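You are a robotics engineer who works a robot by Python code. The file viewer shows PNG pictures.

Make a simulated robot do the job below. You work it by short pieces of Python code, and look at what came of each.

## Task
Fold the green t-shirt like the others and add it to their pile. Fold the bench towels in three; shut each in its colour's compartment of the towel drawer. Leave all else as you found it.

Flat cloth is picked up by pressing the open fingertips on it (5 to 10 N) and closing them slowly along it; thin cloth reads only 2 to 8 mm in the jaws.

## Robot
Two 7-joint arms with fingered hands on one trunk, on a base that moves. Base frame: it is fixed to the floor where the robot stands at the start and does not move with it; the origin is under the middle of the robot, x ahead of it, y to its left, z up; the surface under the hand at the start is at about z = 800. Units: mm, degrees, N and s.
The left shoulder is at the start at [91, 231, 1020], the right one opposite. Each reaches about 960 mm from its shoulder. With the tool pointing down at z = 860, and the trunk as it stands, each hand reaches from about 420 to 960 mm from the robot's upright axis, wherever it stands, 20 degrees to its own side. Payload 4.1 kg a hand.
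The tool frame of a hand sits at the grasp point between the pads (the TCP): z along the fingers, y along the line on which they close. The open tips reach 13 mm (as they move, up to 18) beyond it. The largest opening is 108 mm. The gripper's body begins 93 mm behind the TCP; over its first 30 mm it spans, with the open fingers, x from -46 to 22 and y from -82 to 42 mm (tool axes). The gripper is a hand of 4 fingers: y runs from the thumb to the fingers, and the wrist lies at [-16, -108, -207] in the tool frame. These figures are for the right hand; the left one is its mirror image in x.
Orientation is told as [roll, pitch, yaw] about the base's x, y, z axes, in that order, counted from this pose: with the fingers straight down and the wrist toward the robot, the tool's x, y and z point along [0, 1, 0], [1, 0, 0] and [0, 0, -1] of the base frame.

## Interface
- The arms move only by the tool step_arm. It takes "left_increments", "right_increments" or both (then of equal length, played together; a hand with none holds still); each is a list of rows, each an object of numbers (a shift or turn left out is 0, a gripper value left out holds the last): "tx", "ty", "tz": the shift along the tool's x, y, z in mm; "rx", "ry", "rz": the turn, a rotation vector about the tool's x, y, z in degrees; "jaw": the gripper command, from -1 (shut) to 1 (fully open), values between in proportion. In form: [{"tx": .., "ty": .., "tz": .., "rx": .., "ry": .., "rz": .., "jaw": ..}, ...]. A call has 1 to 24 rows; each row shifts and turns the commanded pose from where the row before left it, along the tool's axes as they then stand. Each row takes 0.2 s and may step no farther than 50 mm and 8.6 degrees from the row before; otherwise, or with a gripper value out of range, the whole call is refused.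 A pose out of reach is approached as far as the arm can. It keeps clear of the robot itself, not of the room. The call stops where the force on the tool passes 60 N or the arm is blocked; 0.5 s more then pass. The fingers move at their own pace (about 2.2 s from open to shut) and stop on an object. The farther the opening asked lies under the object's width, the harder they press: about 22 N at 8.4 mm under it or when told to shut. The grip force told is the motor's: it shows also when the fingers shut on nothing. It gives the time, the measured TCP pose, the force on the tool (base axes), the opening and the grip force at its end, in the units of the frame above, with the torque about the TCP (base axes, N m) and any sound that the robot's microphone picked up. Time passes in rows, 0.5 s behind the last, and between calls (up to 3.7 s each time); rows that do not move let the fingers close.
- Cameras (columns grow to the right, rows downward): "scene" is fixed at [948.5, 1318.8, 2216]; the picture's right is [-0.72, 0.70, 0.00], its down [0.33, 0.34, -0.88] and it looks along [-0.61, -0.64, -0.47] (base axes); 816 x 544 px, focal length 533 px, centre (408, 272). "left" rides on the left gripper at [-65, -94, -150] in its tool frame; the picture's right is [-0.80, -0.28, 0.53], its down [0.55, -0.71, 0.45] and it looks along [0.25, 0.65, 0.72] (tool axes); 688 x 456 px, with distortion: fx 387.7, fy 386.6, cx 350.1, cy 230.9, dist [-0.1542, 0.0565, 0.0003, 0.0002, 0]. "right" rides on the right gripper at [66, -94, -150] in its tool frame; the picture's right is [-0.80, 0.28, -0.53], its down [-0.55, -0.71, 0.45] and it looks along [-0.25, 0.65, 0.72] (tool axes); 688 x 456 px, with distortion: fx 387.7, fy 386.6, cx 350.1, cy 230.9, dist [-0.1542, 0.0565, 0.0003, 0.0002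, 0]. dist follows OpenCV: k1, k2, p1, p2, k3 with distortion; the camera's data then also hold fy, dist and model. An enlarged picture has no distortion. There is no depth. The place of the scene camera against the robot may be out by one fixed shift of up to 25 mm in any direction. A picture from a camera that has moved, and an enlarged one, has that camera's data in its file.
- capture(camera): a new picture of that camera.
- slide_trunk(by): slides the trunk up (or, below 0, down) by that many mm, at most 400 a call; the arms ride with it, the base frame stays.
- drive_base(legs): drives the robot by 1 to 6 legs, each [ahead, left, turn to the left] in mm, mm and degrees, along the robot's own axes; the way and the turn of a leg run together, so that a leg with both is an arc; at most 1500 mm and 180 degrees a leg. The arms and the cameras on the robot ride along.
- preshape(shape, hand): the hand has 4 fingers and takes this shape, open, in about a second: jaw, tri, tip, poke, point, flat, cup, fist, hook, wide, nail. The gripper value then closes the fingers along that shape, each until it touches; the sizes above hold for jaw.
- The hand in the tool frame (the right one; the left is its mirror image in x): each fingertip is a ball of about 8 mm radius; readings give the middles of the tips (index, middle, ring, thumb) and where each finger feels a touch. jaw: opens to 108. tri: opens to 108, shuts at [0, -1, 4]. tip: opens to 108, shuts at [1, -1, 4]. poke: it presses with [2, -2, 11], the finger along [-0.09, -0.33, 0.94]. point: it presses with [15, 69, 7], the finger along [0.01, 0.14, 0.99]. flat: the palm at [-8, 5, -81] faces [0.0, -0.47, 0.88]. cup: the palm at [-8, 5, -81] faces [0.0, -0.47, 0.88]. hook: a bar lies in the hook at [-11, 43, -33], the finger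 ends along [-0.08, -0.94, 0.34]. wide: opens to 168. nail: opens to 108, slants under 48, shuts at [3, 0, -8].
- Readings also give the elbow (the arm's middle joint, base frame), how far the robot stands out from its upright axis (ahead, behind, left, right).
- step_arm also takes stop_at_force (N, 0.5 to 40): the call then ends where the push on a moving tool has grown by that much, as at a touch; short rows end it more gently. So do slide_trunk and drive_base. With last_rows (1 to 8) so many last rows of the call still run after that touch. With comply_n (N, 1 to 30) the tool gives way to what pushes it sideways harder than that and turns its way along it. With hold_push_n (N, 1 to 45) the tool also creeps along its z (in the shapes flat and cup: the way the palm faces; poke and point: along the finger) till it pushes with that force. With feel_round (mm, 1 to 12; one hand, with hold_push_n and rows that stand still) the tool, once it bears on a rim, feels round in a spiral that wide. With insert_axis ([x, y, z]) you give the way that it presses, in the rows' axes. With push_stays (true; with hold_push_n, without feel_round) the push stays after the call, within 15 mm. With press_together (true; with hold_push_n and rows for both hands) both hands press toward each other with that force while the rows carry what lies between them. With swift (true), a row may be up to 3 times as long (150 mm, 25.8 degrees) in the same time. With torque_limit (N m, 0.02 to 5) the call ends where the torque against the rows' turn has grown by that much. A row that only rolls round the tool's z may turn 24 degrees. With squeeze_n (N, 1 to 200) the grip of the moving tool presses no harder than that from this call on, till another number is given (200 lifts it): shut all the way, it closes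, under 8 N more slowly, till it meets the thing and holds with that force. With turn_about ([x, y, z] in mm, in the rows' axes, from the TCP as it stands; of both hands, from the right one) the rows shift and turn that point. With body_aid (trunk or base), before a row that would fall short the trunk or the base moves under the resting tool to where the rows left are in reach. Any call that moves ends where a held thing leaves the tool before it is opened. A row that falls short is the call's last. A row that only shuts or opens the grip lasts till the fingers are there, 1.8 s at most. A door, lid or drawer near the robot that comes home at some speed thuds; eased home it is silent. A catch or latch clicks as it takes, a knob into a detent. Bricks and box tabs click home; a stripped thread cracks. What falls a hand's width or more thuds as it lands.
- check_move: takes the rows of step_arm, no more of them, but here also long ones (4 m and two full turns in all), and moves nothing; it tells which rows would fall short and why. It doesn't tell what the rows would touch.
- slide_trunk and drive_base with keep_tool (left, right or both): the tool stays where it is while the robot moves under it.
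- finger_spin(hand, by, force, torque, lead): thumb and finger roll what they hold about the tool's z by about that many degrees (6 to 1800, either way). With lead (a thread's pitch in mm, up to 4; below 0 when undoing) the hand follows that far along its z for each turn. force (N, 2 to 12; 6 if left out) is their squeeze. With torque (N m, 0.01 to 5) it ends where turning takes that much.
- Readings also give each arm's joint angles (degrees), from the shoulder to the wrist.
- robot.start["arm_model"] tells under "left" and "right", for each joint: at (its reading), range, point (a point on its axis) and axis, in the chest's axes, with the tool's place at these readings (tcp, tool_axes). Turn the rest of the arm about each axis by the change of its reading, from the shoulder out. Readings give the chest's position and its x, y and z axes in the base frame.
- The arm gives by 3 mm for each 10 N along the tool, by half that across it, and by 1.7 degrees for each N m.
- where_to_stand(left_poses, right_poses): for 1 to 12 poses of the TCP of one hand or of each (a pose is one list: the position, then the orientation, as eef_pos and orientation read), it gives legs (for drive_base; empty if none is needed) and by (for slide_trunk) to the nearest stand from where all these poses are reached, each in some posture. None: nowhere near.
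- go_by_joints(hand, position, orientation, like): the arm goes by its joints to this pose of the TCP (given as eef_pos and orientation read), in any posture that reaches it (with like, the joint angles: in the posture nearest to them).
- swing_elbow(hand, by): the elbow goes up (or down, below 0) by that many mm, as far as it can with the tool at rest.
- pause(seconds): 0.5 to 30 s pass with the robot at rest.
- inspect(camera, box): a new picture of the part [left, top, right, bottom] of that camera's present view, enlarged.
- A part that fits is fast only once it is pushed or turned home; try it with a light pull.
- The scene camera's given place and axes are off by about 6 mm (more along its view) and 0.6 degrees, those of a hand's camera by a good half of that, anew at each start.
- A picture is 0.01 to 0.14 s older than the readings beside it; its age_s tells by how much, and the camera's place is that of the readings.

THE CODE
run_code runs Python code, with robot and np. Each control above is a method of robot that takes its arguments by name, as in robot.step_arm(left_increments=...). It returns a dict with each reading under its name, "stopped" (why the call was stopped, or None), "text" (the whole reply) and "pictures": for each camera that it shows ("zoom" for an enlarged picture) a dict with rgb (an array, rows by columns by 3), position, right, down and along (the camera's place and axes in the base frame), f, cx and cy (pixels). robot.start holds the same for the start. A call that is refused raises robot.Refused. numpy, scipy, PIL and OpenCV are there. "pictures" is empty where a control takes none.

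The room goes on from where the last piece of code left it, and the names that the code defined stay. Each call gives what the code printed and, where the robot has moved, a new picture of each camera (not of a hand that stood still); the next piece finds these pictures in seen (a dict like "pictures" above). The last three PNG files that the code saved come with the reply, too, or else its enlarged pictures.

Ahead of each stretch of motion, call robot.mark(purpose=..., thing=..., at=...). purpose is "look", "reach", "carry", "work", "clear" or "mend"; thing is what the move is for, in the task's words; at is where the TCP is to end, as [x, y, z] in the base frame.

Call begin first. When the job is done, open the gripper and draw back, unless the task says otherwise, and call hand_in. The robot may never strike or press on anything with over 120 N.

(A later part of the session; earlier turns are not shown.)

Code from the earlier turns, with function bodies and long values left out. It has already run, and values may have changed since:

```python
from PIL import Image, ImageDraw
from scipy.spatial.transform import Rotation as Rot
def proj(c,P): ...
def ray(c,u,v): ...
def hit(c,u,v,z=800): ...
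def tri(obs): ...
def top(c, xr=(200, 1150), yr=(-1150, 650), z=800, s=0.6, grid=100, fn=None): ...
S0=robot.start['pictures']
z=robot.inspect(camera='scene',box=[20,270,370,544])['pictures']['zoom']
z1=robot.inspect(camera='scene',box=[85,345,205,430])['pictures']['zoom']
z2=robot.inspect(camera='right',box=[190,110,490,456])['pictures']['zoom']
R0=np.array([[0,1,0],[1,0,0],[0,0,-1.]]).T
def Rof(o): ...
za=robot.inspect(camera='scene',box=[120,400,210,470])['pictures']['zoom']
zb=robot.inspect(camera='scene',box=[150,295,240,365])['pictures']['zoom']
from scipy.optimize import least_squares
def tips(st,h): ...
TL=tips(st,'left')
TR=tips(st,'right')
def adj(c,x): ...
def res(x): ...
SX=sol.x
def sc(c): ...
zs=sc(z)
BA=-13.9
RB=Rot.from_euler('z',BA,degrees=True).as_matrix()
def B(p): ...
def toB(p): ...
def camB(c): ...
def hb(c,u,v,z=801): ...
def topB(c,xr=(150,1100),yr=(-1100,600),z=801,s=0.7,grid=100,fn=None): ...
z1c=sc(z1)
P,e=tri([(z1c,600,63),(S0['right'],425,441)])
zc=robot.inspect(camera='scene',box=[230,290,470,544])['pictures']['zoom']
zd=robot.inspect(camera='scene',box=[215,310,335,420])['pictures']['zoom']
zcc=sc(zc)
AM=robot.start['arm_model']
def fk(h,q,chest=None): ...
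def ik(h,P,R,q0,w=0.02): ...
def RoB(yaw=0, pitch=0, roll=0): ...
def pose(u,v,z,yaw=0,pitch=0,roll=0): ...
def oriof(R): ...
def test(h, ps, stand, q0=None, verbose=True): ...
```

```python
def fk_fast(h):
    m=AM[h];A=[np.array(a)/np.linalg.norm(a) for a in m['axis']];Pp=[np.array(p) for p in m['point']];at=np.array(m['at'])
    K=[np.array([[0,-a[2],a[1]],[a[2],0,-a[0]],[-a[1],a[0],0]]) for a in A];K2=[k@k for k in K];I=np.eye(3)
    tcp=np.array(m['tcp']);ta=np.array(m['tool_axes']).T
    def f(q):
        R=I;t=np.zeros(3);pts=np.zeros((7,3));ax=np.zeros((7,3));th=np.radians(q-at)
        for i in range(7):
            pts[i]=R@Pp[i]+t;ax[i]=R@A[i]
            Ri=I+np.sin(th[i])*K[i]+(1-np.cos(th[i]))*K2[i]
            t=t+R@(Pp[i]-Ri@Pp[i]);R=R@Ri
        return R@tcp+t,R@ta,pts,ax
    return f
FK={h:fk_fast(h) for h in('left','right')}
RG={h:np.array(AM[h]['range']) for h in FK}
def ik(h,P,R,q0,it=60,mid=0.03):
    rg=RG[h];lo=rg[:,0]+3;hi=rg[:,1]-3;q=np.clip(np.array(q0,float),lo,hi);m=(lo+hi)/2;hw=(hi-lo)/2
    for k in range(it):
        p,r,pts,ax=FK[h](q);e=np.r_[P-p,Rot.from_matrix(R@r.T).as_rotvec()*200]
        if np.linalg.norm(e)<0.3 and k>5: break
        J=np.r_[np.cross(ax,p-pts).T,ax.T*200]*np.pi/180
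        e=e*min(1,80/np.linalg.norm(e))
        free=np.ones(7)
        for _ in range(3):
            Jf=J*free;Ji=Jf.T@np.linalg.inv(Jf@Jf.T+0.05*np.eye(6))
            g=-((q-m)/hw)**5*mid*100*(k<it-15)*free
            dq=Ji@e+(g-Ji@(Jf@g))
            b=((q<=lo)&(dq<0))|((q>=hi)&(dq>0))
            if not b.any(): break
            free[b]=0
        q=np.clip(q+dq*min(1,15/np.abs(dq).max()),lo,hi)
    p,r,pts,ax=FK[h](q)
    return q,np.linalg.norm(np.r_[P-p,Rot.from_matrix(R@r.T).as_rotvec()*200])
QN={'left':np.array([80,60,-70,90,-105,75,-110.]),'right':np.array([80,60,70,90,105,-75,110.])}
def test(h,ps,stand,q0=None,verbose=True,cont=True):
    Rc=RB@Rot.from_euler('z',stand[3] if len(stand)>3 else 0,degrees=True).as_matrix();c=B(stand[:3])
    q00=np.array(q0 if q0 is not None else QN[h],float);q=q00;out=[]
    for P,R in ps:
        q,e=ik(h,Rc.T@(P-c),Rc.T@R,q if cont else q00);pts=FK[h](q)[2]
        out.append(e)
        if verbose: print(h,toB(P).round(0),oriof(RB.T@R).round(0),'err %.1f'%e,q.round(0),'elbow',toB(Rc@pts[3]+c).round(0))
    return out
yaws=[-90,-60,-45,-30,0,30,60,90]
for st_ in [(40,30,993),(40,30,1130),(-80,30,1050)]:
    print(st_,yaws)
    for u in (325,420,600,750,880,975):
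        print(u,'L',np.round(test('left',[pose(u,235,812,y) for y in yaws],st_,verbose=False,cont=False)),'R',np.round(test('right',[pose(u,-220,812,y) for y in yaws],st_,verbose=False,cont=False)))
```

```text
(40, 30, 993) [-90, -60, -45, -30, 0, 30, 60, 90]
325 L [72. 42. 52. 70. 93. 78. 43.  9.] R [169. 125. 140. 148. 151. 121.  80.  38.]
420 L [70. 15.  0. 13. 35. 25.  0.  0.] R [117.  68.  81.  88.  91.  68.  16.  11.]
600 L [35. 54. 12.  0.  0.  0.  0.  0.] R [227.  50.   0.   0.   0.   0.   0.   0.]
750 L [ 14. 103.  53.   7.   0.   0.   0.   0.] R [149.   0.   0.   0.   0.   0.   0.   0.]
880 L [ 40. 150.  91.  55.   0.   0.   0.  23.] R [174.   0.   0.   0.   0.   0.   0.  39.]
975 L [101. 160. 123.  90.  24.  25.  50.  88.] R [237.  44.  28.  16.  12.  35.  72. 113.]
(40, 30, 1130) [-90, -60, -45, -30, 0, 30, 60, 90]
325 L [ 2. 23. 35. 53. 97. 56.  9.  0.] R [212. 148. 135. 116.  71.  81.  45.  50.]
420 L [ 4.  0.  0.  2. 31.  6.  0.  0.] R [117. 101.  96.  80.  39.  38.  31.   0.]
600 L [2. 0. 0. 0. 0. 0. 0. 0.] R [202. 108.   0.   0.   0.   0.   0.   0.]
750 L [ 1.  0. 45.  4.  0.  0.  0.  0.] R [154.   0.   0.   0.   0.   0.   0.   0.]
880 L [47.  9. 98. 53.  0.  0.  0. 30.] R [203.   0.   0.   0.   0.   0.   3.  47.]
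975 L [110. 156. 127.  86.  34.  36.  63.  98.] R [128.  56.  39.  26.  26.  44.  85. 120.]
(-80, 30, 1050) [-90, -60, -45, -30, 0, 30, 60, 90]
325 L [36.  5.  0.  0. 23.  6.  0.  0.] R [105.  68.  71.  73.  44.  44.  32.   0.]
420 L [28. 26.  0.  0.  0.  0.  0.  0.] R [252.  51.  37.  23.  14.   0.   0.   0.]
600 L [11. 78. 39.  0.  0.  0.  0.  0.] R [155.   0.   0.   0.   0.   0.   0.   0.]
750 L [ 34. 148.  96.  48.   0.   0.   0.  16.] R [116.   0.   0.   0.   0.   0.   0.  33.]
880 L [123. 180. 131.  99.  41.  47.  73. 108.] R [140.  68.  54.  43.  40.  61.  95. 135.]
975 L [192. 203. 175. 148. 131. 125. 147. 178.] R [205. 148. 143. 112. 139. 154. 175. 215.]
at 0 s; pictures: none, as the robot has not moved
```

```python
from scipy.interpolate import CubicSpline, PchipInterpolator
from scipy.spatial.transform import Slerp
S=dict(robot.start); JAW={'left':1.0,'right':1.0}; PICS=[]
def upd(r,show=True):
    global S
    S={**S,**{k:v for k,v in r.items() if k!='pictures'}}
    for k,c in (r.get('pictures') or {}).items(): PICS.append((k,c))
    if show: rep(r)
    return r
def cur(h): return np.array(S[h+'_eef_pos'],float),Rof(S[h+'_orientation'])
def curB(h):
    p,R=cur(h);o=oriof(RB.T@R);return np.r_[toB(p),o[2],o[1],o[0]]
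def standB():
    x,y,hd=S['robot x, y, heading'];p=toB([x,y,0]);return np.array([p[0],p[1],S['chest position'][2],hd-BA])
def rep(r=None):
    if r is not None and r.get('stopped'): print('STOPPED:',r['stopped'])
    if r is not None:
        for l in r['text'].split('\n'):
            if any(w in l.lower() for w in('sound','touch','short','heard','note','left the')): print('  |',l[:300])
    for h in('left','right'):
        print(' ',h[0].upper(),curB(h).round(1).tolist(),'F',toB(S[h+'_contact_force']).round(1).tolist(),'w',S[h+'_width'],'g',S[h+'_finger_force'],'q',np.round(S[h+'_joint angles']).astype(int).tolist())
    print('  t',S['time'],'stand',standB().round(1).tolist())
def jw(mm): return float(np.clip(-1+2*mm/108.,-1,1))
def mark(purpose,thing,at): robot.mark(purpose=purpose,thing=thing,at=[float(round(x,1)) for x in B(at[:3])])
def drive(u,v,hd=0,**kw):
    s=standB();th=np.radians(hd-s[3]);a=np.radians(s[3])
    d=np.array([[np.cos(a),np.sin(a)],[-np.sin(a),np.cos(a)]])@(np.array([u,v])-s[:2])
    if abs(th)>1e-3:
        V=np.array([[np.sin(th),-(1-np.cos(th))],[1-np.cos(th),np.sin(th)]])/th;d=np.linalg.solve(V,d)
    return upd(robot.drive_base(legs=[[float(d[0]),float(d[1]),float(np.degrees(th))]],**kw))
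def full(w,prev):
    w=list(w);return np.array(w+list(prev[len(w):]),float)
def path(h,wps,ts=None):
    # waypoints (u,v,z[,yaw,pitch,roll[,opening mm]]) in bench axes -> function of s in 0..1
    W=[np.r_[curB(h),(JAW[h]+1)*54]]
    for w in wps: W.append(full(w,W[-1]))
    W=np.array(W)
    while W[1,3]-W[0,3]>180: W[0,3]+=360
    while W[1,3]-W[0,3]<-180: W[0,3]-=360
    return W
def rows_from(h,Q):
    p,R=cur(h);rows=[]
    for w in Q:
        P,Rn=pose(*w[:6]);d=R.T@(P-p);rv=np.degrees(Rot.from_matrix(R.T@Rn).as_rotvec())
        rows.append(dict(tx=float(d[0]),ty=float(d[1]),tz=float(d[2]),rx=float(rv[0]),ry=float(rv[1]),rz=float(rv[2]),jaw=jw(w[6])));p,R=P,Rn
    return rows
def plan(L=None,R=None,step=40,rstep=7.5,n=None,ease=True):
    Ws={h:path(h,w) for h,w in(('left',L),('right',R)) if w is not None}
    def seg(W):
        return np.array([max(np.linalg.norm(b[:3]-a[:3])/step,np.degrees(Rot.from_matrix(RoB(*a[3:6]).T@RoB(*b[3:6])).magnitude())/rstep,abs(b[6]-a[6])/14,0.15) for a,b in zip(W[:-1],W[1:])])
    sg={h:seg(W) for h,W in Ws.items()}
    if len(sg)==2 and len(sg['left'])==len(sg['right']):
        m=np.maximum(sg['left'],sg['right']);sg={h:m for h in sg}
    N=n or max(1,int(np.ceil(max(s.sum() for s in sg.values())*(1.15 if ease else 1))))
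    while True:
        t=np.arange(N+1)/N
        if ease and N>3:
            w=np.ones(N);w[0]=w[-1]=0.5;t=np.r_[0,np.cumsum(w)]/w.sum()
        Qs={h:PchipInterpolator(np.r_[0,np.cumsum(sg[h])]/sg[h].sum(),W)(np.clip(t[1:],0,1)) for h,W in Ws.items()}
        rs={h:rows_from(h,Q) for h,Q in Qs.items()}
        if all(np.linalg.norm([r['tx'],r['ty'],r['tz']])<49.5 and np.linalg.norm([r['rx'],r['ry'],r['rz']])<8.5 for x in rs.values() for r in x): return Qs,rs
        N+=1
def chk(L=None,R=None,**k):
    Qs,rs=plan(L,R,**k);n=len(next(iter(rs.values())))
    if n>24: Qs,rs=plan(L,R,step=1e9,rstep=1e9,n=24) if False else ({h:Q[np.linspace(0,n-1,24).round().astype(int)] for h,Q in Qs.items()},None)
    if rs is None: rs={h:rows_from(h,Q) for h,Q in Qs.items()}
    r=robot.check_move(**{h+'_increments':x for h,x in rs.items()});print(n,'rows:',r['text'][:900]);return r
def mv(L=None,R=None,step=40,rstep=7.5,n=None,ease=True,hold=0,show=True,**kw):
    Qs,rs=plan(L,R,step,rstep,n,ease)
    for h in rs: rs[h]+= [dict(jaw=rs[h][-1]['jaw'])]*hold
    N=len(next(iter(rs.values())));k=int(np.ceil(N/24));cuts=np.linspace(0,N,k+1).round().astype(int)
    for a,b in zip(cuts[:-1],cuts[1:]):
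        r=robot.step_arm(**{h+'_increments':x[a:b] for h,x in rs.items()},**kw)
        for h in rs: JAW[h]=rs[h][b-1]['jaw']
        upd(r,show=False)
        if r.get('stopped'): break
    if show or r.get('stopped'): rep(r)
    return r
def zoom(box,fn=None,cam='scene'):
    c=robot.inspect(camera=cam,box=[int(b) for b in box])['pictures']['zoom']
    if cam=='scene': c=sc(c)
    if fn: Image.fromarray(c['rgb']).save(fn)
    return c
def zoomat(P,half=60,fn=None,cam='scene'):
    c0=sc(S0['scene']) if cam=='scene' else robot.capture(camera=cam)['pictures'][cam]
    u,v=proj(c0,B(P));W,H=(816,544) if cam=='scene' else (688,456);hw=half;hh=half*2/3
    u=np.clip(u,hw,W-hw);v=np.clip(v,hh,H-hh)
    return zoom([u-hw,v-hh,u+hw,v+hh],fn,cam)
def cap(cam):
    c=robot.capture(camera=cam)['pictures'][cam]
    return sc(c) if cam=='scene' else c
print(test('left',[pose(316,274,820,-10),pose(500,274,1000,-10),pose(700,274,830,-10,20)],(-170,30,993)))
print(test('right',[pose(434,-212,820,35),pose(510,-212,900,35),pose(590,-212,830,20,20)],(-170,30,993)))
mark('reach','green t-shirt',(316,274,840))
drive(-175,30,0)
```

```text
left [316. 274. 820.] [  0.   0. -10.] err 0.0 [  76.   87.  -68.  131. -111.   64. -119.] elbow [  78.  607. 1085.]
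left [ 500.  274. 1000.] [  0.   0. -10.] err 0.0 [  93.   71.  -66.   87.  -93.   74. -151.] elbow [ 168.  535. 1125.]
left [700. 274. 830.] [  0.  20. -10.] err 55.2 [  88.   38.  -74.   31.  -95.   68. -169.] elbow [ 286.  373. 1040.]
[np.float64(0.02067156633646296), np.float64(0.03591718466110905), np.float64(55.20436284066694)]
right [ 434. -212.  820.] [ 0.  0. 35.] err 0.0 [ 37.  44. -12. 123.  60. -97.  16.] elbow [ 144. -439.  802.]
right [ 510. -212.  900.] [ 0.  0. 35.] err 0.0 [ 53.  45. -16. 106.  65. -96.  13.] elbow [ 208. -422.  884.]
right [ 590. -212.  830.] [-0. 20. 20.] err 0.0 [ 68.  37. -34.  72.  60. -98.  15.] elbow [ 267. -344.  933.]
[np.float64(0.033087155230905455), np.float64(0.022298807221261985), np.float64(0.017035638713475305)]
  L [504.9, -12.2, 1013.5, -0.2, 0.1, 0.1] F [0.4, -0.1, 0.1] w 107.7 g 0.2 q [106, 34, -66, 71, -107, 88, -121]
  R [204.1, -493.5, 1021.0, -0.2, 0.0, 0.1] F [-0.5, 0.4, -0.2] w 107.4 g 0.0 q [-18, 85, 65, 128, 98, -98, 31]
  t 1.9 stand [-175.2, 28.5, 992.9, -0.1]
at 2 s; pictures: scene, right, left
```

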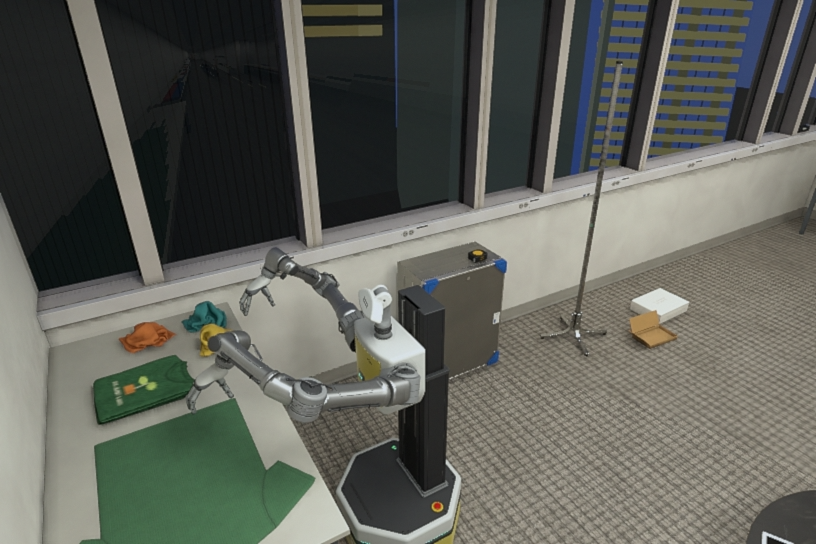

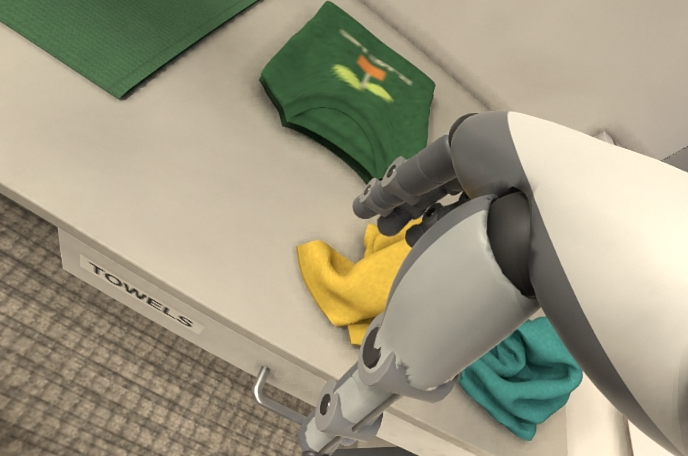

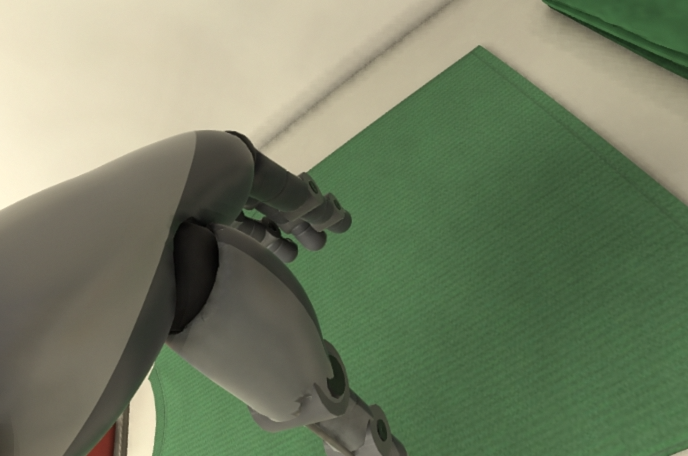

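```python
S1=dict(seen); print(S1.keys())
A1=zoomat((450,-230,801),50,'a.png'); A2=zoomat((350,260,801),55,'b.png')
A3=zoom([0,0,420,300],'c.png','right')
```

```text
dict_keys(['scene', 'right', 'left'])
at 2 s; pictures: a.png, b.png, c.png
```

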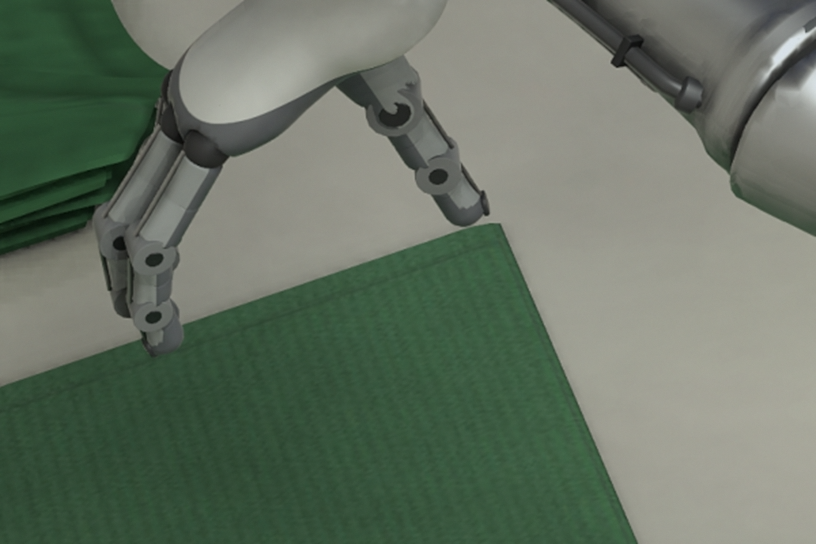

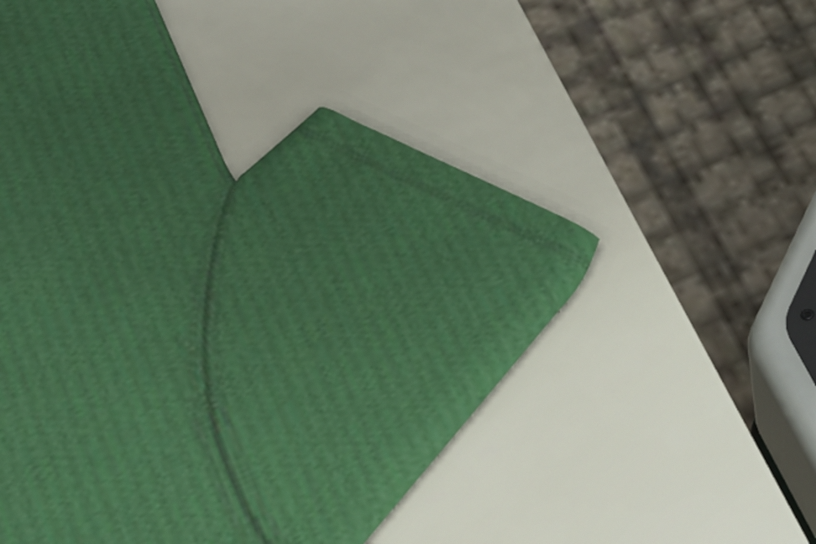

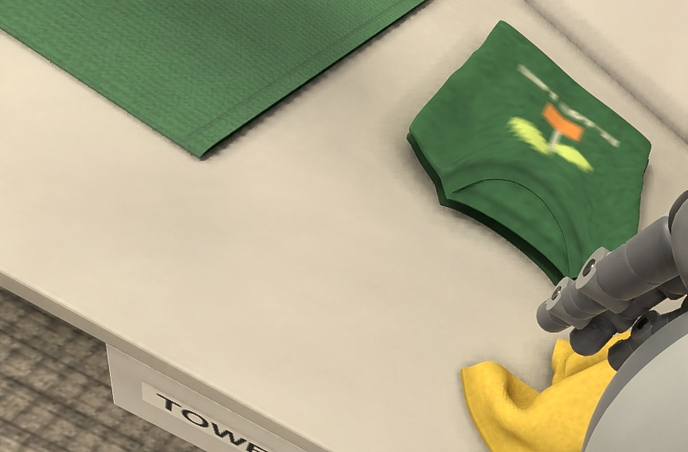

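```python
FR=zoom([320,160,460,270],None,'right');FL=zoom([240,170,380,280],None,'left')
for c,h,fn in((FR,'right','a.png'),(FL,'left','b.png')):
    im=Image.fromarray(c['rgb']);d=ImageDraw.Draw(im)
    for u,v in proj(c,tips(S,h)): d.ellipse([u-3,v-3,u+3,v+3],outline='red');print(h,round(u),round(v))
    im.save(fn)
print(proj(A1,tips(S,'left')).round())
S_1=dict(S)
```

```text
right 223 239
right 329 305
right 444 359
right 28 1193
left 459 189
left 354 256
left 246 311
left 655 1150
[[154. 284.]
 [159. 313.]
 [165. 334.]
 [467. 204.]]
at 2 s; pictures: a.png, b.png
```

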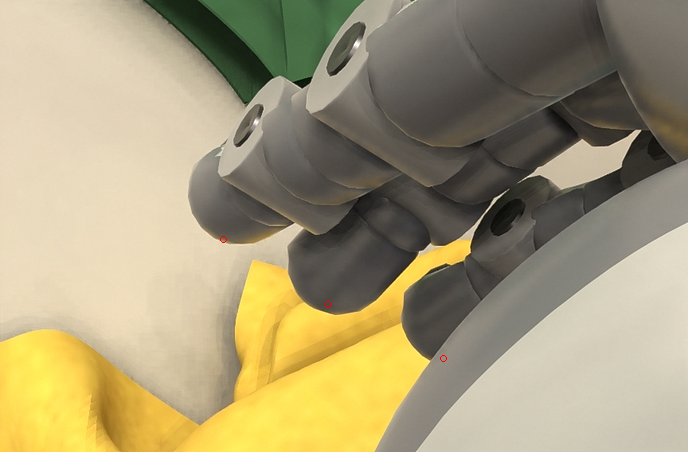

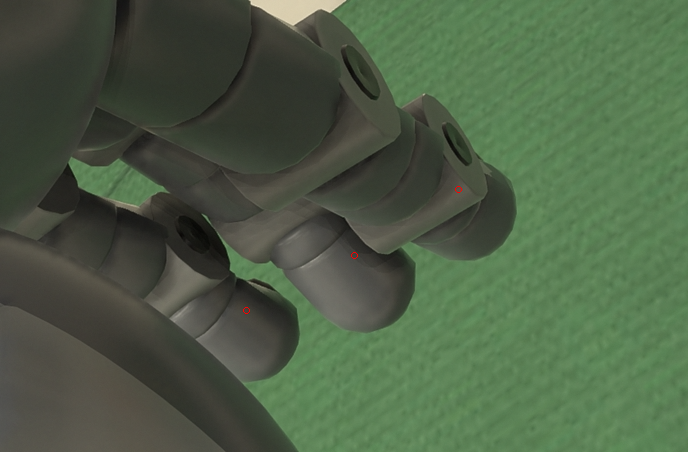

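```python
def unsc(c):
    c=dict(c);R=Rot.from_rotvec(np.radians(SX[3:6])).as_matrix().T
    c['position']=np.asarray(c['position'])-SX[:3]
    for k in('right','down','along'): c[k]=R@np.asarray(c[k])
    return c
def adjh(c,x):
    c=dict(c);M=np.array([c['right'],c['down'],c['along']]).T
    c['position']=np.asarray(c['position'])+M@x[:3];M=M@Rot.from_rotvec(np.radians(x[3:6])).as_matrix()
    c['right'],c['down'],c['along']=M.T;return c
A1r=unsc(A1);A2r=unsc(A2)
TL1=tips(S_1,'left');TR1=tips(S_1,'right')
KN=[('s',za,TL[3],(565,291)),('s',za,TL[2],(266,486)),('s',zb,TR[3],(492,283)),('s',zb,TR[0],(270,396)),('s',A1r,TL1[3],(465,205)),('s',A1r,TL1[2],(163,337)),
    ('r',FR,TR1[0],(243,190)),('r',FR,TR1[1],(342,261)),('r',FR,TR1[2],(455,312)),('l',FL,TL1[0],(462,207)),('l',FL,TL1[1],(362,279)),('l',FL,TL1[2],(247,328))]
PT={'hemfar':[('r',S0['right'],(317,95)),('s',z,(188,349)),('l',S1['left'],(479,45))],
    'hemnear':[('s',A1r,(499,224)),('r',A3,(200,155))],
    'armfar':[('l',S0['left'],(393,206)),('s',z,(199,533))],
    'slfar':[('l',S0['left'],(401,171)),('s',z,(161,537))],
    'pilefl':[('r',S0['right'],(359,130)),('r',A3,(502,20)),('s',z1,(126,486))],
    'pilenl':[('r',z2,(190,205)),('r',A3,(407,133))],
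    'pilecol':[('r',z2,(218,303)),('r',A3,(441,203))]}
ONT=['hemfar','hemnear','armfar','slfar']
def fit():
    names=list(PT)
    def cam(k,c,x): return adj(c,x[:6]) if k=='s' else adjh(c,x[6:12] if k=='r' else x[12:18])
    def err(k,c,P,uv,x):
        c=cam(k,c,x);d=ray(c,*uv);e=P-c['position'];return e-d*(e@d)
    def res(x):
        o=[err(k,c,P,uv,x)/1.0 for k,c,P,uv in KN]
        for i,n in enumerate(names):
            P=x[18+3*i:21+3*i]
            o+=[err(k,c,P,uv,x)/2. for k,c,uv in PT[n]]
            if n in ONT: o.append([(P[2]-804)/2])
        return np.r_[np.concatenate(o),x[:3]/15,x[3:6]/.5,x[6:9]/3,x[9:12]/.6,x[12:15]/3,x[15:18]/.6]
    x0=np.r_[SX,np.zeros(12),np.concatenate([hit(PT[n][0][1],*PT[n][0][2],805) for n in names])]
    s=least_squares(res,x0);x=s.x
    print(x[:18].round(2),'rms',np.sqrt(np.mean(s.fun**2)).round(2))
    for i,n in enumerate(names): print(n,toB(x[18+3*i:21+3*i]).round(1),[round(float(np.linalg.norm(err(k,c,x[18+3*i:21+3*i],uv,x))),1) for k,c,uv in PT[n]])
    print([round(float(np.linalg.norm(err(k,c,P,uv,x))),1) for k,c,P,uv in KN])
    return x
X=fit();SX=X[:6].copy();HX={'right':X[6:12].copy(),'left':X[12:18].copy()}
def fix(cam,c): return sc(c) if cam=='scene' else adjh(c,HX[cam])
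def zoom(box,fn=None,cam='scene'):
    c=fix(cam,robot.inspect(camera=cam,box=[int(b) for b in box])['pictures']['zoom'])
    if fn: Image.fromarray(c['rgb']).save(fn)
    return c
def cap(cam): return fix(cam,robot.capture(camera=cam)['pictures'][cam])
for n,uv in dict(tip=(599,239),inner=(323,107),arm=(236,181)).items(): print(n,hb(sc(A2r),*uv,804).round(1))
```

```text
[ 8.34  0.36  4.59 -0.31 -0.31  0.33 -1.63  3.59  0.19 -0.69 -0.14  0.54
 -0.01 -1.7   0.52  0.25 -0.16  0.19] rms 0.4
hemfar [ 897.6 -244.5  803.1] [1.0, 0.9, 0.6]
hemnear [ 404.8 -241.1  804.4] [0.3, 0.3]
armfar [899.5 172.1 803.3] [0.6, 0.6]
slfar [948.4 151.7 803.5] [0.5, 0.4]
pilefl [ 866.9 -334.1  831.6] [0.7, 0.5, 1.2]
pilenl [ 555.7 -344.8  824.8] [0.7, 0.7]
pilecol [ 521.7 -409.8  806.7] [2.0, 2.0]
[0.5, 1.0, 0.8, 1.0, 0.7, 1.0, 1.0, 0.3, 0.6, 0.2, 0.8, 0.5]
tip [271.7 285.6 804. ]
inner [354.3 150.6 804. ]
arm [401.6 172.5 804. ]
at 2 s; pictures: none, as the robot has not moved
```

```python
Lw=[(400,180,930,-8,0,0,70),(318,273,838,-12,0,0,48)]
Rw=[(380,-290,930,15,0,0,70),(443,-214,838,25,0,0,48)]
r=chk(Lw,Rw)
r=chk(Lw+[(500,273,980,0),(690,273,830,12,0)],Rw+[(510,-214,880,0),(570,-214,830,-25,0)])
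r=chk(Lw+[(500,273,980,0),(690,273,830,12,12)],Rw+[(510,-214,880,0),(570,-214,830,-25,12)])
```

```text
13 rows: every row is in reach
left fingertips at the last pose, as now bent (base frame): [[424.0, 155.0, 834.0], [433.0, 171.0, 834.0], [441.0, 187.0, 838.0], [321.0, 222.0, 835.0]]
right fingertips at the last pose, as now bent (base frame): [[436.0, -292.0, 834.0], [441.0, -311.0, 834.0], [444.0, -328.0, 838.0], [320.0, -332.0, 836.0]]
27 rows: right hand would fall short: row 16, 17, 18, 19, 20, 21, 22, 23, 24 (row 16: joint 1, 2 at its end (1 is at the shoulder); short by 6.0 mm and 2.0 degrees; another posture of the arm reaches the last pose; with body_aid the robot looks for a place from which the rows are in reach)
left fingertips at the last pose, as now bent (base frame): [[796.0, 90.0, 826.0], [797.0, 109.0, 826.0], [798.0, 127.0, 830.0], [674.0, 109.0, 828.0]]
right fingertips at the last pose, as now bent (base frame): [[555.0, -374.0, 826.0], [544.0, -390.0, 826.0], [532.0, -404.0, 830.0], [450.0, -310.0, 828.0]]
27 rows: right hand would fall short: row 16, 17, 18, 19, 20, 21, 22, 23, 24 (row 16: joint 1, 2 at its end (1 is at the shoulder); short by 6.0 mm and 2.0 degrees; another posture of the arm reaches the last pose; with body_aid the robot looks for a place from which the rows are in reach)
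left fingertips at the last pose, as now bent (base frame): [[793.0, 90.0, 814.0], [795.0, 109.0, 813.0], [796.0, 127.0, 817.0], [675.0, 109.0, 841.0]]
right fingertips at the last pose, as now bent (base frame): [[553.0, -373.0, 814.0], [542.0, -388.0, 814.0], [531.0, -403.0, 818.0], [450.0, -311.0, 841.0]]
at 2 s; pictures: scene
```

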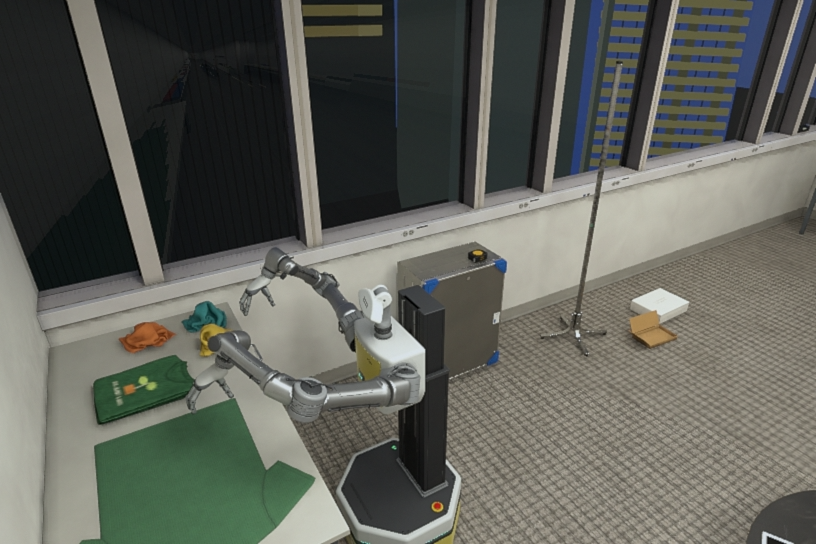

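```python
for q in ([106,34,66,71,107,-88,121],[106,34,66,71,107,-88,-121],[106,34,66,71,-107,88,121]):
    p,r,pts,_=FK['right'](np.array(q,float));print(p.round(),oriof(r).round(),pts[3].round())
sb=tuple(standB())
for q0 in ([80,60,70,110,105,-75,110],[60,60,40,110,90,-90,90],[90,70,75,110,110,-70,120]):
    test('right',[pose(443,-214,838,25),pose(510,-214,880,0),pose(570,-214,830,-25)],sb,q0)
test('left',[pose(318,273,838,-12),pose(500,273,980,0),pose(690,273,830,12)],sb,S['left_joint angles'])
```

```text
[ 381. -463.  589.] [129. -24.  66.] [ 428. -328.  176.]
[ 441. -426.  595.] [-160.    4.  150.] [ 428. -328.  176.]
[ 440. -408.  556.] [-129.  -52.  168.] [ 428. -328.  176.]
right [ 443. -214.  838.] [ 0.  0. 25.] err 0.1 [  40.   40.  -12.  122.   52. -102.   24.] elbow [ 158. -419.  802.]
right [ 510. -214.  880.] [0. 0. 0.] err 0.0 [  52.   39.  -21.  110.   40. -106.   44.] elbow [ 210. -393.  855.]
right [ 570. -214.  830.] [  0.   0. -25.] err 0.0 [  56.   34.  -31.   95.   26. -106.   62.] elbow [ 232. -352.  854.]
right [ 443. -214.  838.] [ 0.  0. 25.] err 0.0 [ 41.  48. -18. 122.  57. -95.  28.] elbow [ 150. -453.  833.]
right [ 510. -214.  880.] [0. 0. 0.] err 0.0 [  54.   45.  -27.  111.   46. -102.   49.] elbow [ 204. -419.  881.]
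right [ 570. -214.  830.] [  0.   0. -25.] err 0.0 [  58.   38.  -37.   96.   32. -103.   67.] elbow [ 231. -373.  877.]
right [ 443. -214.  838.] [ 0.  0. 25.] err 0.0 [  40.   41.  -13.  122.   53. -102.   24.] elbow [ 157. -423.  805.]
right [ 510. -214.  880.] [0. 0. 0.] err 0.0 [  52.   40.  -22.  110.   41. -106.   44.] elbow [ 210. -396.  858.]
right [ 570. -214.  830.] [  0.   0. -25.] err 0.0 [  56.   34.  -32.   95.   27. -105.   63.] elbow [ 232. -354.  857.]
left [318. 273. 838.] [  0.   0. -12.] err 0.0 [  76.   87.  -66.  129. -107.   63. -125.] elbow [  70.  606. 1089.]
left [500. 273. 980.] [0. 0. 0.] err 0.0 [  92.   69.  -66.   89.  -99.   77. -138.] elbow [ 171.  528. 1120.]
left [690. 273. 830.] [ 0.  0. 12.] err 0.0 [  86.   42.  -72.   42. -108.   62. -146.] elbow [ 274.  394. 1038.]
at 2 s; pictures: none, as the robot has not moved
```

```python
rng=np.random.default_rng(0)
def postures(h,ps,stand,n=40):
    Rc=RB@Rot.from_euler('z',stand[3],degrees=True).as_matrix();c=B(stand[:3]);P,R=ps;out=[]
    for i in range(n):
        q0=rng.uniform(RG[h][:,0]+10,RG[h][:,1]-10);q,e=ik(h,Rc.T@(P-c),Rc.T@R,q0,it=70,mid=0.004)
        if e<1 and all(np.abs(q-o[0]).max()>18 for o in out): out.append((q,toB(Rc@FK[h](q)[2][3]+c)))
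    out.sort(key=lambda o:-o[1][2])
    for q,el in out: print(h,q.round().astype(int).tolist(),el.round())
    return out
o=postures('right',pose(443,-214,838,25),sb,60)
print()
o=postures('right',pose(570,-214,830,-25),sb,60)
```

```text
right [126, 70, -144, 123, 55, -18, 73] [ 120. -445. 1232.]
right [121, 71, -136, 102, -69, 21, -166] [ 128. -451. 1216.]
right [130, -4, 143, 102, -75, -67, -97] [ 203.  -19. 1196.]
right [-61, 144, 50, 117, 74, -26, 55] [  98. -453. 1192.]
right [109, 78, -118, 125, 64, -33, 58] [ 116. -490. 1169.]
right [115, -20, 128, 124, 123, 89, 71] [ 210.   37. 1074.]
right [111, -20, 112, 104, -60, -91, -86] [ 217.   29. 1062.]
right [70, 77, -67, 125, 67, -57, 46] [ 118. -526. 1043.]
right [58, 70, -43, 102, -102, 67, -162] [ 133. -518.  986.]
right [55, 70, -46, 124, 66, -69, 41] [ 125. -522.  974.]
right [45, 54, -15, 102, -116, 88, -169] [ 150. -477.  876.]
right [44, 56, -25, 123, 61, -87, 33] [ 140. -485.  876.]
right [40, 29, -4, 121, 44, -112, 16] [ 171. -360.  767.]

right [123, 45, -144, 101, 75, -38, 110] [ 213. -305. 1236.]
right [122, 44, -143, 78, -76, 38, -106] [ 220. -301. 1227.]
right [109, 53, -117, 78, -95, 54, -104] [ 224. -365. 1174.]
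right [107, 56, -117, 101, 68, -58, 102] [ 217. -384. 1164.]
right [99, 56, -97, 78, -105, 65, -106] [ 226. -396. 1126.]
right [118, -19, 134, 101, 107, 45, 136] [ 206.   37. 1088.]
right [115, -19, 128, 78, -93, -47, -13] [ 214.   30. 1078.]
right [87, 58, -87, 101, 59, -76, 93] [ 222. -423. 1069.]
right [82, 55, -68, 80, -120, 79, -112] [ 230. -418. 1046.]
right [64, 47, -50, 98, 42, -96, 77] [ 229. -407.  932.]
right [61, 42, -26, 83, -147, 99, -129] [ 234. -390.  912.]
right [66, -15, 37, 81, -44, -93, 5] [225. -58. 841.]
right [66, -17, 53, 99, 134, 93, 163] [220. -53. 836.]
right [54, 5, 2, 86, -13, -107, 28] [ 232. -188.  795.]
at 2 s; pictures: none, as the robot has not moved
```

```python
def gbj(h,w,like=None,show=True):
    P,R=pose(*w);kw={} if like is None else dict(like=[float(x) for x in like])
    return upd(robot.go_by_joints(hand=h,position=[float(x) for x in P],orientation=[float(x) for x in oriof(R)],**kw),show)
mark('reach','green t-shirt',(443,-214,838))
gbj('right',(440,-220,930,25),[75,75,-72,120,67,-60,48])
Rw=[(442,-216,880,25,0,0,65),(443,-214,838,25,0,0,48)]
r=chk(Lw+[(500,273,980,0),(690,273,830,12,12)],Rw+[(510,-214,880,0),(570,-214,830,-25,12)])
mv(Lw,Rw,hold=2)
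print(S['left_fingertips'],S['right_fingertips'])
print(toB(tips(S,'left').T).T.round(),toB(tips(S,'right').T).T.round())
```

```text
L [503.1, -11.5, 1014.1, -0.1, 0.2, 0.1] F [-0.3, -0.1, 0.2] w 107.7 g 0.0 q [106, 34, -66, 71, -107, 88, -121]
  R [440.6, -220.3, 929.8, 25.0, 0.0, 0.1] F [-0.4, -0.1, 0.6] w 107.4 g 0.0 q [81, 81, -64, 124, 82, -63, 42]
  t 6.2 stand [-175.0, 28.5, 992.4, 0.0]
25 rows: every row is in reach
left fingertips at the last pose, as now bent (base frame): [[796.0, 88.0, 814.0], [797.0, 107.0, 813.0], [799.0, 125.0, 817.0], [677.0, 108.0, 840.0]]
right fingertips at the last pose, as now bent (base frame): [[553.0, -374.0, 814.0], [542.0, -390.0, 814.0], [531.0, -404.0, 817.0], [450.0, -312.0, 841.0]]
  L [319.8, 271.7, 836.3, -11.8, -0.4, 0.1] F [-0.9, 0.1, 0.3] w 47.9 g 0.0 q [74, 87, -62, 130, -108, 64, -124]
  R [443.6, -214.2, 839.0, 25.0, 0.1, 0.1] F [0.1, -1.3, -0.1] w 48.9 g 0.1 q [71, 78, -67, 126, 68, -57, 47]
  t 10.0 stand [-175.0, 28.5, 992.8, 0.0]
[[-8.2, 32.0, 4.2], [9.9, 31.2, 3.4], [28.1, 32.2, -0.5], [2.8, -32.4, 3.2]] [[8.7, 30.7, 4.1], [-10.4, 31.6, 4.1], [-26.5, 33.1, 0.4], [-3.1, -31.6, 2.7]]
[[349. 257. 832.]
 [352. 275. 833.]
 [357. 293. 837.]
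 [289. 281. 833.]] [[ 468. -193.  835.]
 [ 477. -210.  835.]
 [ 485. -224.  838.]
 [ 416. -230.  836.]]
at 10 s; pictures: scene, right, left
```

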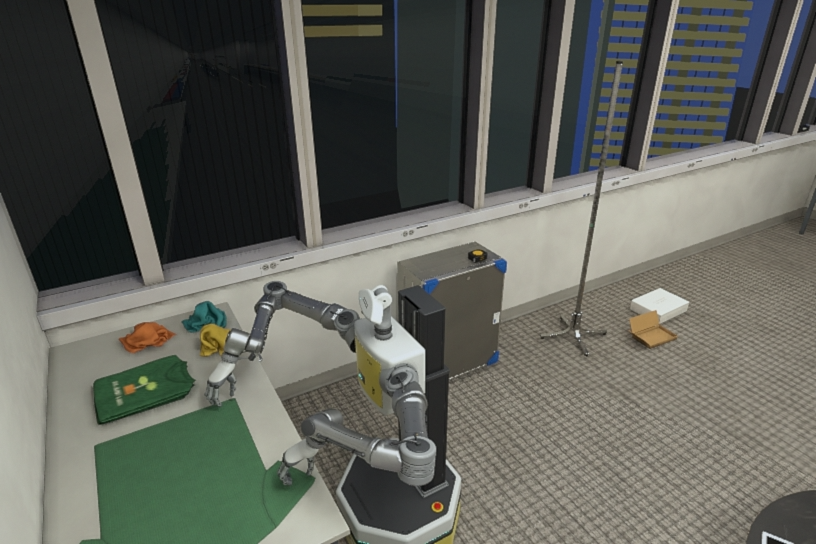

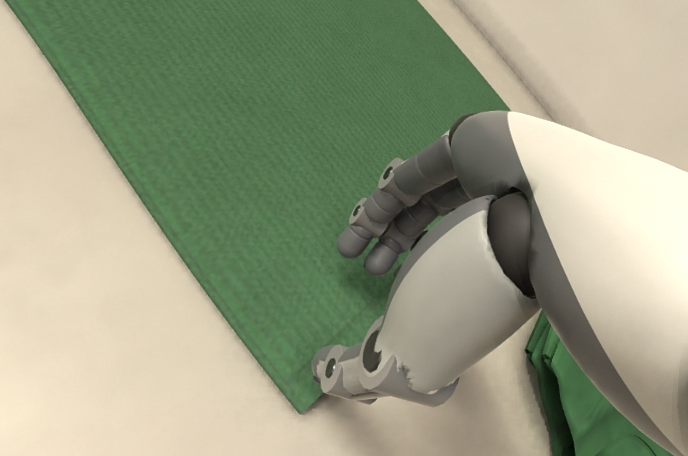

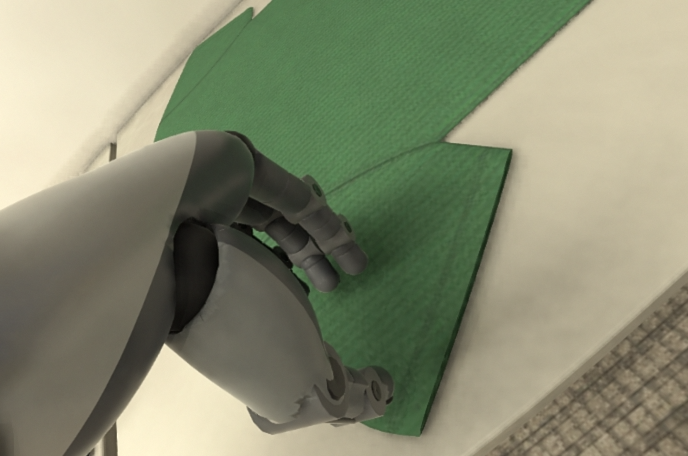

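```python
print(hb(fix('left',seen['left']),419,435,804).round(1),hb(fix('right',seen['right']),300,413,804).round(1))
def press(hands,z0=None,F=7,n=6):
    kw={h+'_increments':[dict(jaw=JAW[h])]*n for h in hands}
    return upd(robot.step_arm(hold_push_n=F,**kw))
def pinch(hands,keep={},F=7,n=10,pre=0,show=True):
    # keep: +1 fingers stay, -1 thumb stays, 0 centred
    kw={}
    for h in hands:
        w0=(JAW[h]+1)*54;k=keep.get(h,0)
        kw[h+'_increments']=[dict(jaw=JAW[h])]*pre+[dict(ty=k*(w0-6)/2/n,jaw=jw(w0*(1-(i+1)/n))) for i in range(n)]+[dict(jaw=-1.)]*2
        JAW[h]=-1.
    return upd(robot.step_arm(hold_push_n=F,**kw),show)
mark('work','green t-shirt',(335,268,816))
mv([(318,273,820,-12,0,0)],[(443,-214,820,25,0,0)],n=2,show=False)
r=press(['left','right'])
print(r['text'])
```

```text
[267.2 286.2 804. ] [ 400.7 -243.   804. ]
  L [318.5, 274.3, 813.2, -12.2, -0.4, 0.1] F [0.5, 0.8, 6.4] w 47.9 g 0.0 q [71, 86, -64, 130, -112, 62, -124]
  R [442.9, -212.1, 814.8, 25.0, -0.5, -0.2] F [0.2, 0.0, 9.1] w 45.6 g 0.1 q [69, 77, -69, 126, 63, -55, 49]
  t 12.7 stand [-174.9, 28.4, 993.7, 0.0]
time: 12.7
left_eef_pos: [375.1, 189.7, 813.2]
left_orientation: [0.1, -0.4, -26.1]
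left_contact_force: [0.7, 0.7, 6.4]
left_mean force: [0.4, 0.17, 3.55]
left_moment: [-0.06, -0.12, 0.01]
left_width: 47.9
left_finger_force: 0.0
left_shape: jaw
left_fingertips: [[-9.0, 30.8, 3.5], [9.6, 31.0, 4.2], [28.1, 32.2, -0.5], [2.8, -32.4, 3.2]]
left_joint angles: [71.0, 86.4, -63.5, 130.2, -111.6, 62.5, -123.5]
left_elbow: [216.1, 572.3, 1074.2]
right_eef_pos: [379.0, -312.3, 814.8]
right_orientation: [-0.2, -0.5, 11.1]
right_contact_force: [0.2, 0.0, 9.1]
right_mean force: [-0.2, -0.1, 4.89]
right_moment: [-0.03, -0.03, -0.01]
right_width: 45.6
right_finger_force: 0.1
right_shape: jaw
right_fingertips: [[8.1, 31.5, 4.5], [-9.0, 31.1, 4.3], [-26.5, 33.1, 0.4], [-3.1, -31.6, 2.7]]
right_joint angles: [68.6, 77.4, -69.1, 125.6, 62.9, -54.6, 48.6]
right_elbow: [-10.7, -540.5, 1034.3]
left joints allow a turn about the tool's z of: [30.0, -320.0]
right joints allow a turn about the tool's z of: [120.0, -210.0]
trunk travel left (down, up): [-500.0, 440.0]
robot x, y, heading: [-163.0, 69.6, -13.9]
stands out: [694.0, 289.0, 654.0, 632.0]
chest position: [-162.3, 72.3, 993.7]
chest axes: [[0.9706, -0.2408, -0.002], [0.2408, 0.9706, -0.0001], [0.002, -0.0003, 1.0]]
at 13 s; pictures: scene, right, left
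```

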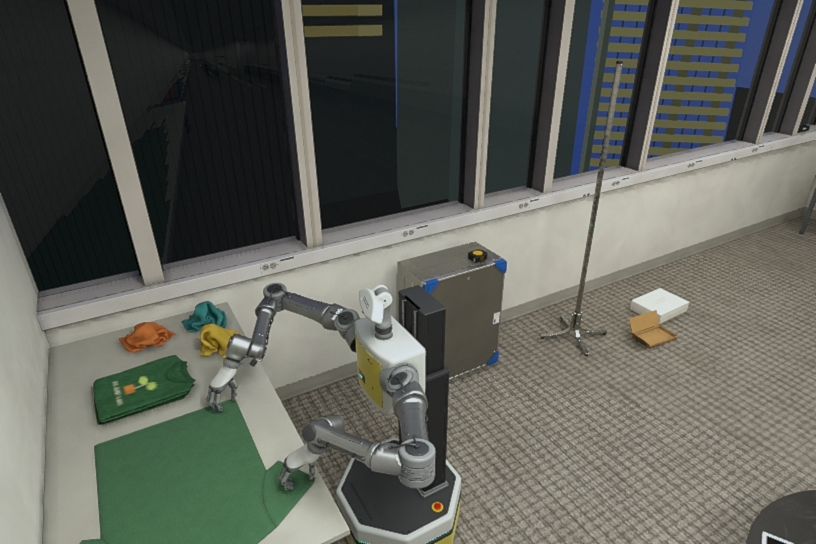

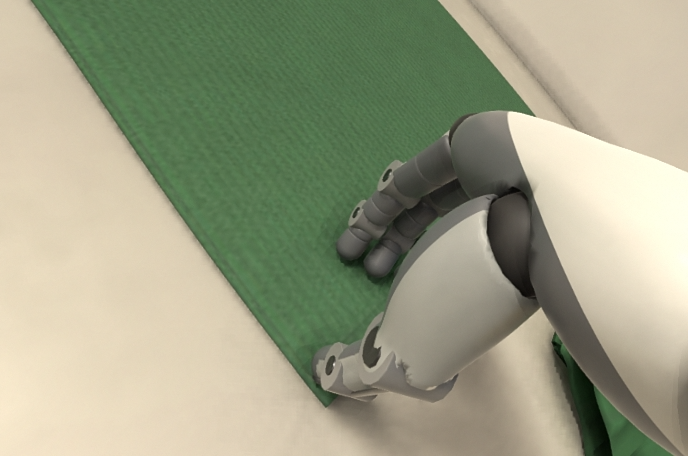

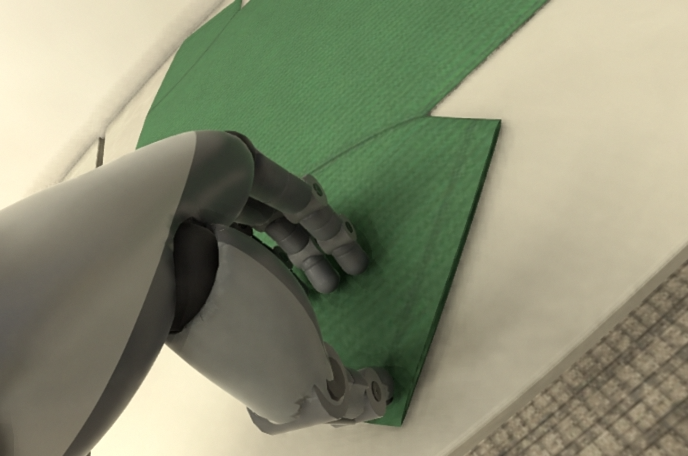

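```python
r=pinch(['left','right'],{'left':1,'right':1})
print(S['left_fingertips'],S['right_fingertips'])
zoom([250,230,470,420],'a.png','left');zoom([230,230,450,420],'b.png','right');zoomat((335,270,815),40,'c.png')
```

```text
L [337.8, 269.2, 813.9, -12.3, 0.0, -0.3] F [-0.7, 1.2, 8.4] w 7.2 g 22.2 q [71, 84, -64, 126, -111, 62, -125]
  R [460.8, -204.5, 812.6, 25.0, -0.2, 0.2] F [-1.7, -0.8, 8.0] w 6.4 g 21.8 q [70, 74, -69, 122, 64, -55, 47]
  t 15.6 stand [-175.0, 28.5, 993.6, 0.0]
[[-9.2, 9.6, 3.1], [10.0, 7.5, 2.7], [27.0, 6.0, -0.2], [-1.8, -4.2, 0.0]] [[9.7, 7.7, 3.1], [-9.8, 7.0, 2.0], [-26.7, 6.1, -0.2], [2.8, -0.3, -1.5]]
at 16 s; pictures: scene, right, left, a.png, b.png, c.png
```

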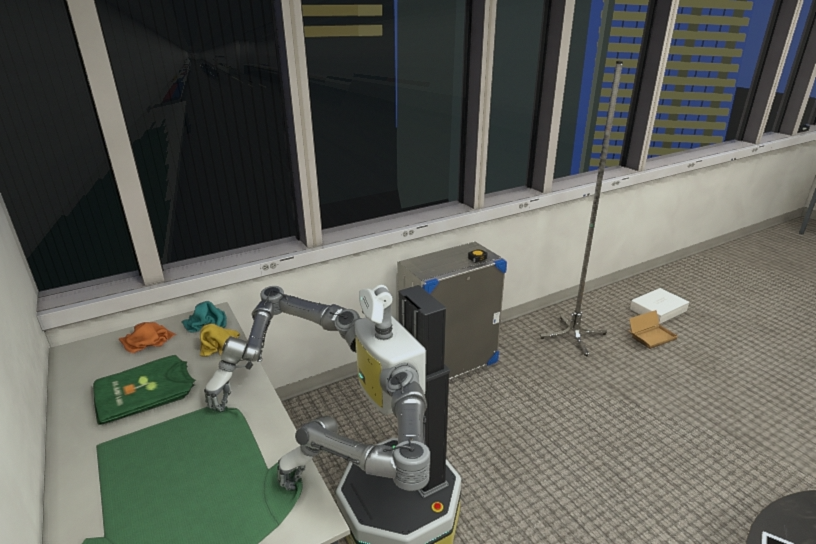

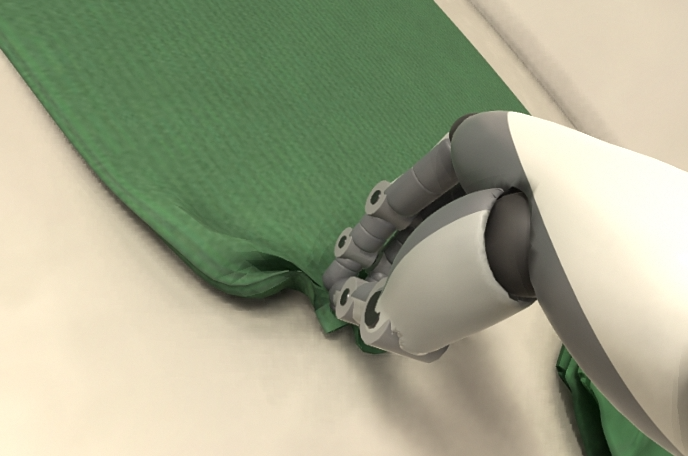

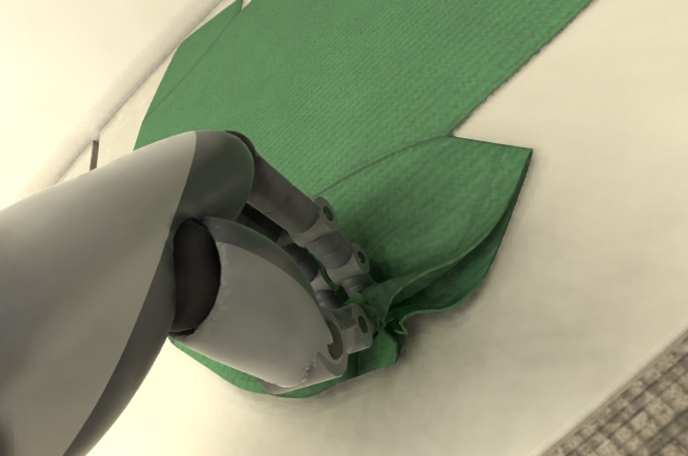

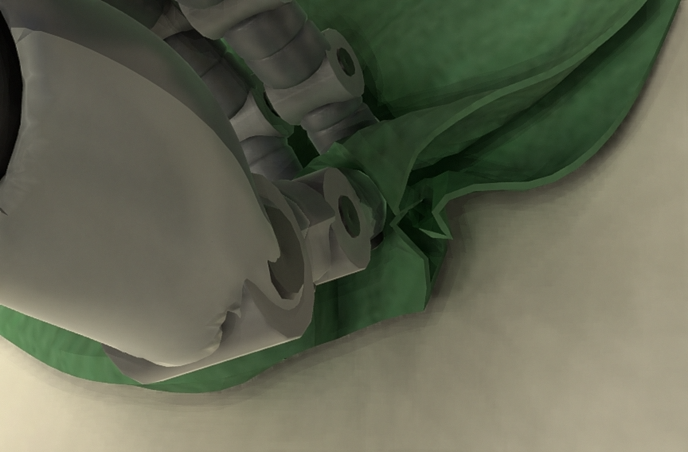

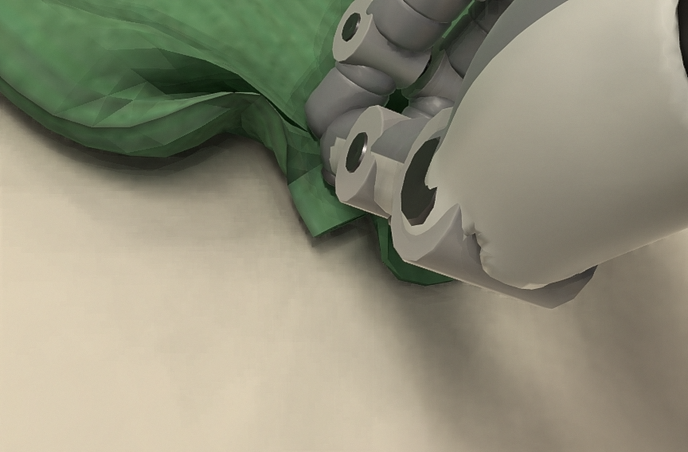

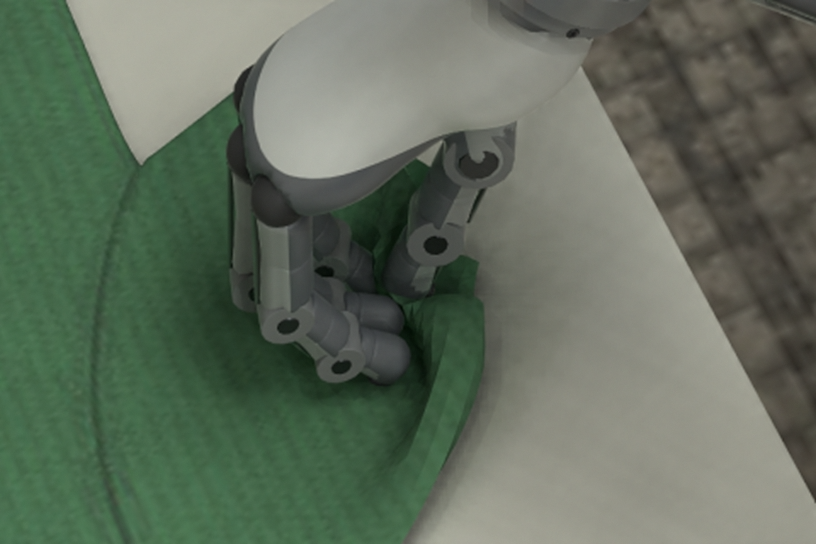

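```python
mv([(385,270,885,-8),(500,272,975,0)],[(470,-205,845,18),(505,-207,872,0)],step=25,hold=1)
zoom([130,370,350,520],'a.png')
```

```text
STOPPED: stopped in row 7 (right hand): the held thing left the tool; the commanded pose is now the measured one
  | stopped in row 7 (right hand): the held thing left the tool; the commanded pose is now the measured one
  L [398.7, 271.1, 897.4, -7.0, 0.1, 0.0] F [-0.7, 0.2, -0.6] w 0.7 g 21.8 q [80, 80, -60, 114, -103, 72, -131]
  R [473.5, -205.8, 846.6, 15.9, -0.1, -0.4] F [0.0, 0.7, 0.3] w 0.0 g 9.5 q [73, 73, -68, 122, 63, -63, 56]
  t 17.5 stand [-175.0, 28.5, 993.1, 0.0]
at 18 s; pictures: scene, right, left, a.png
```

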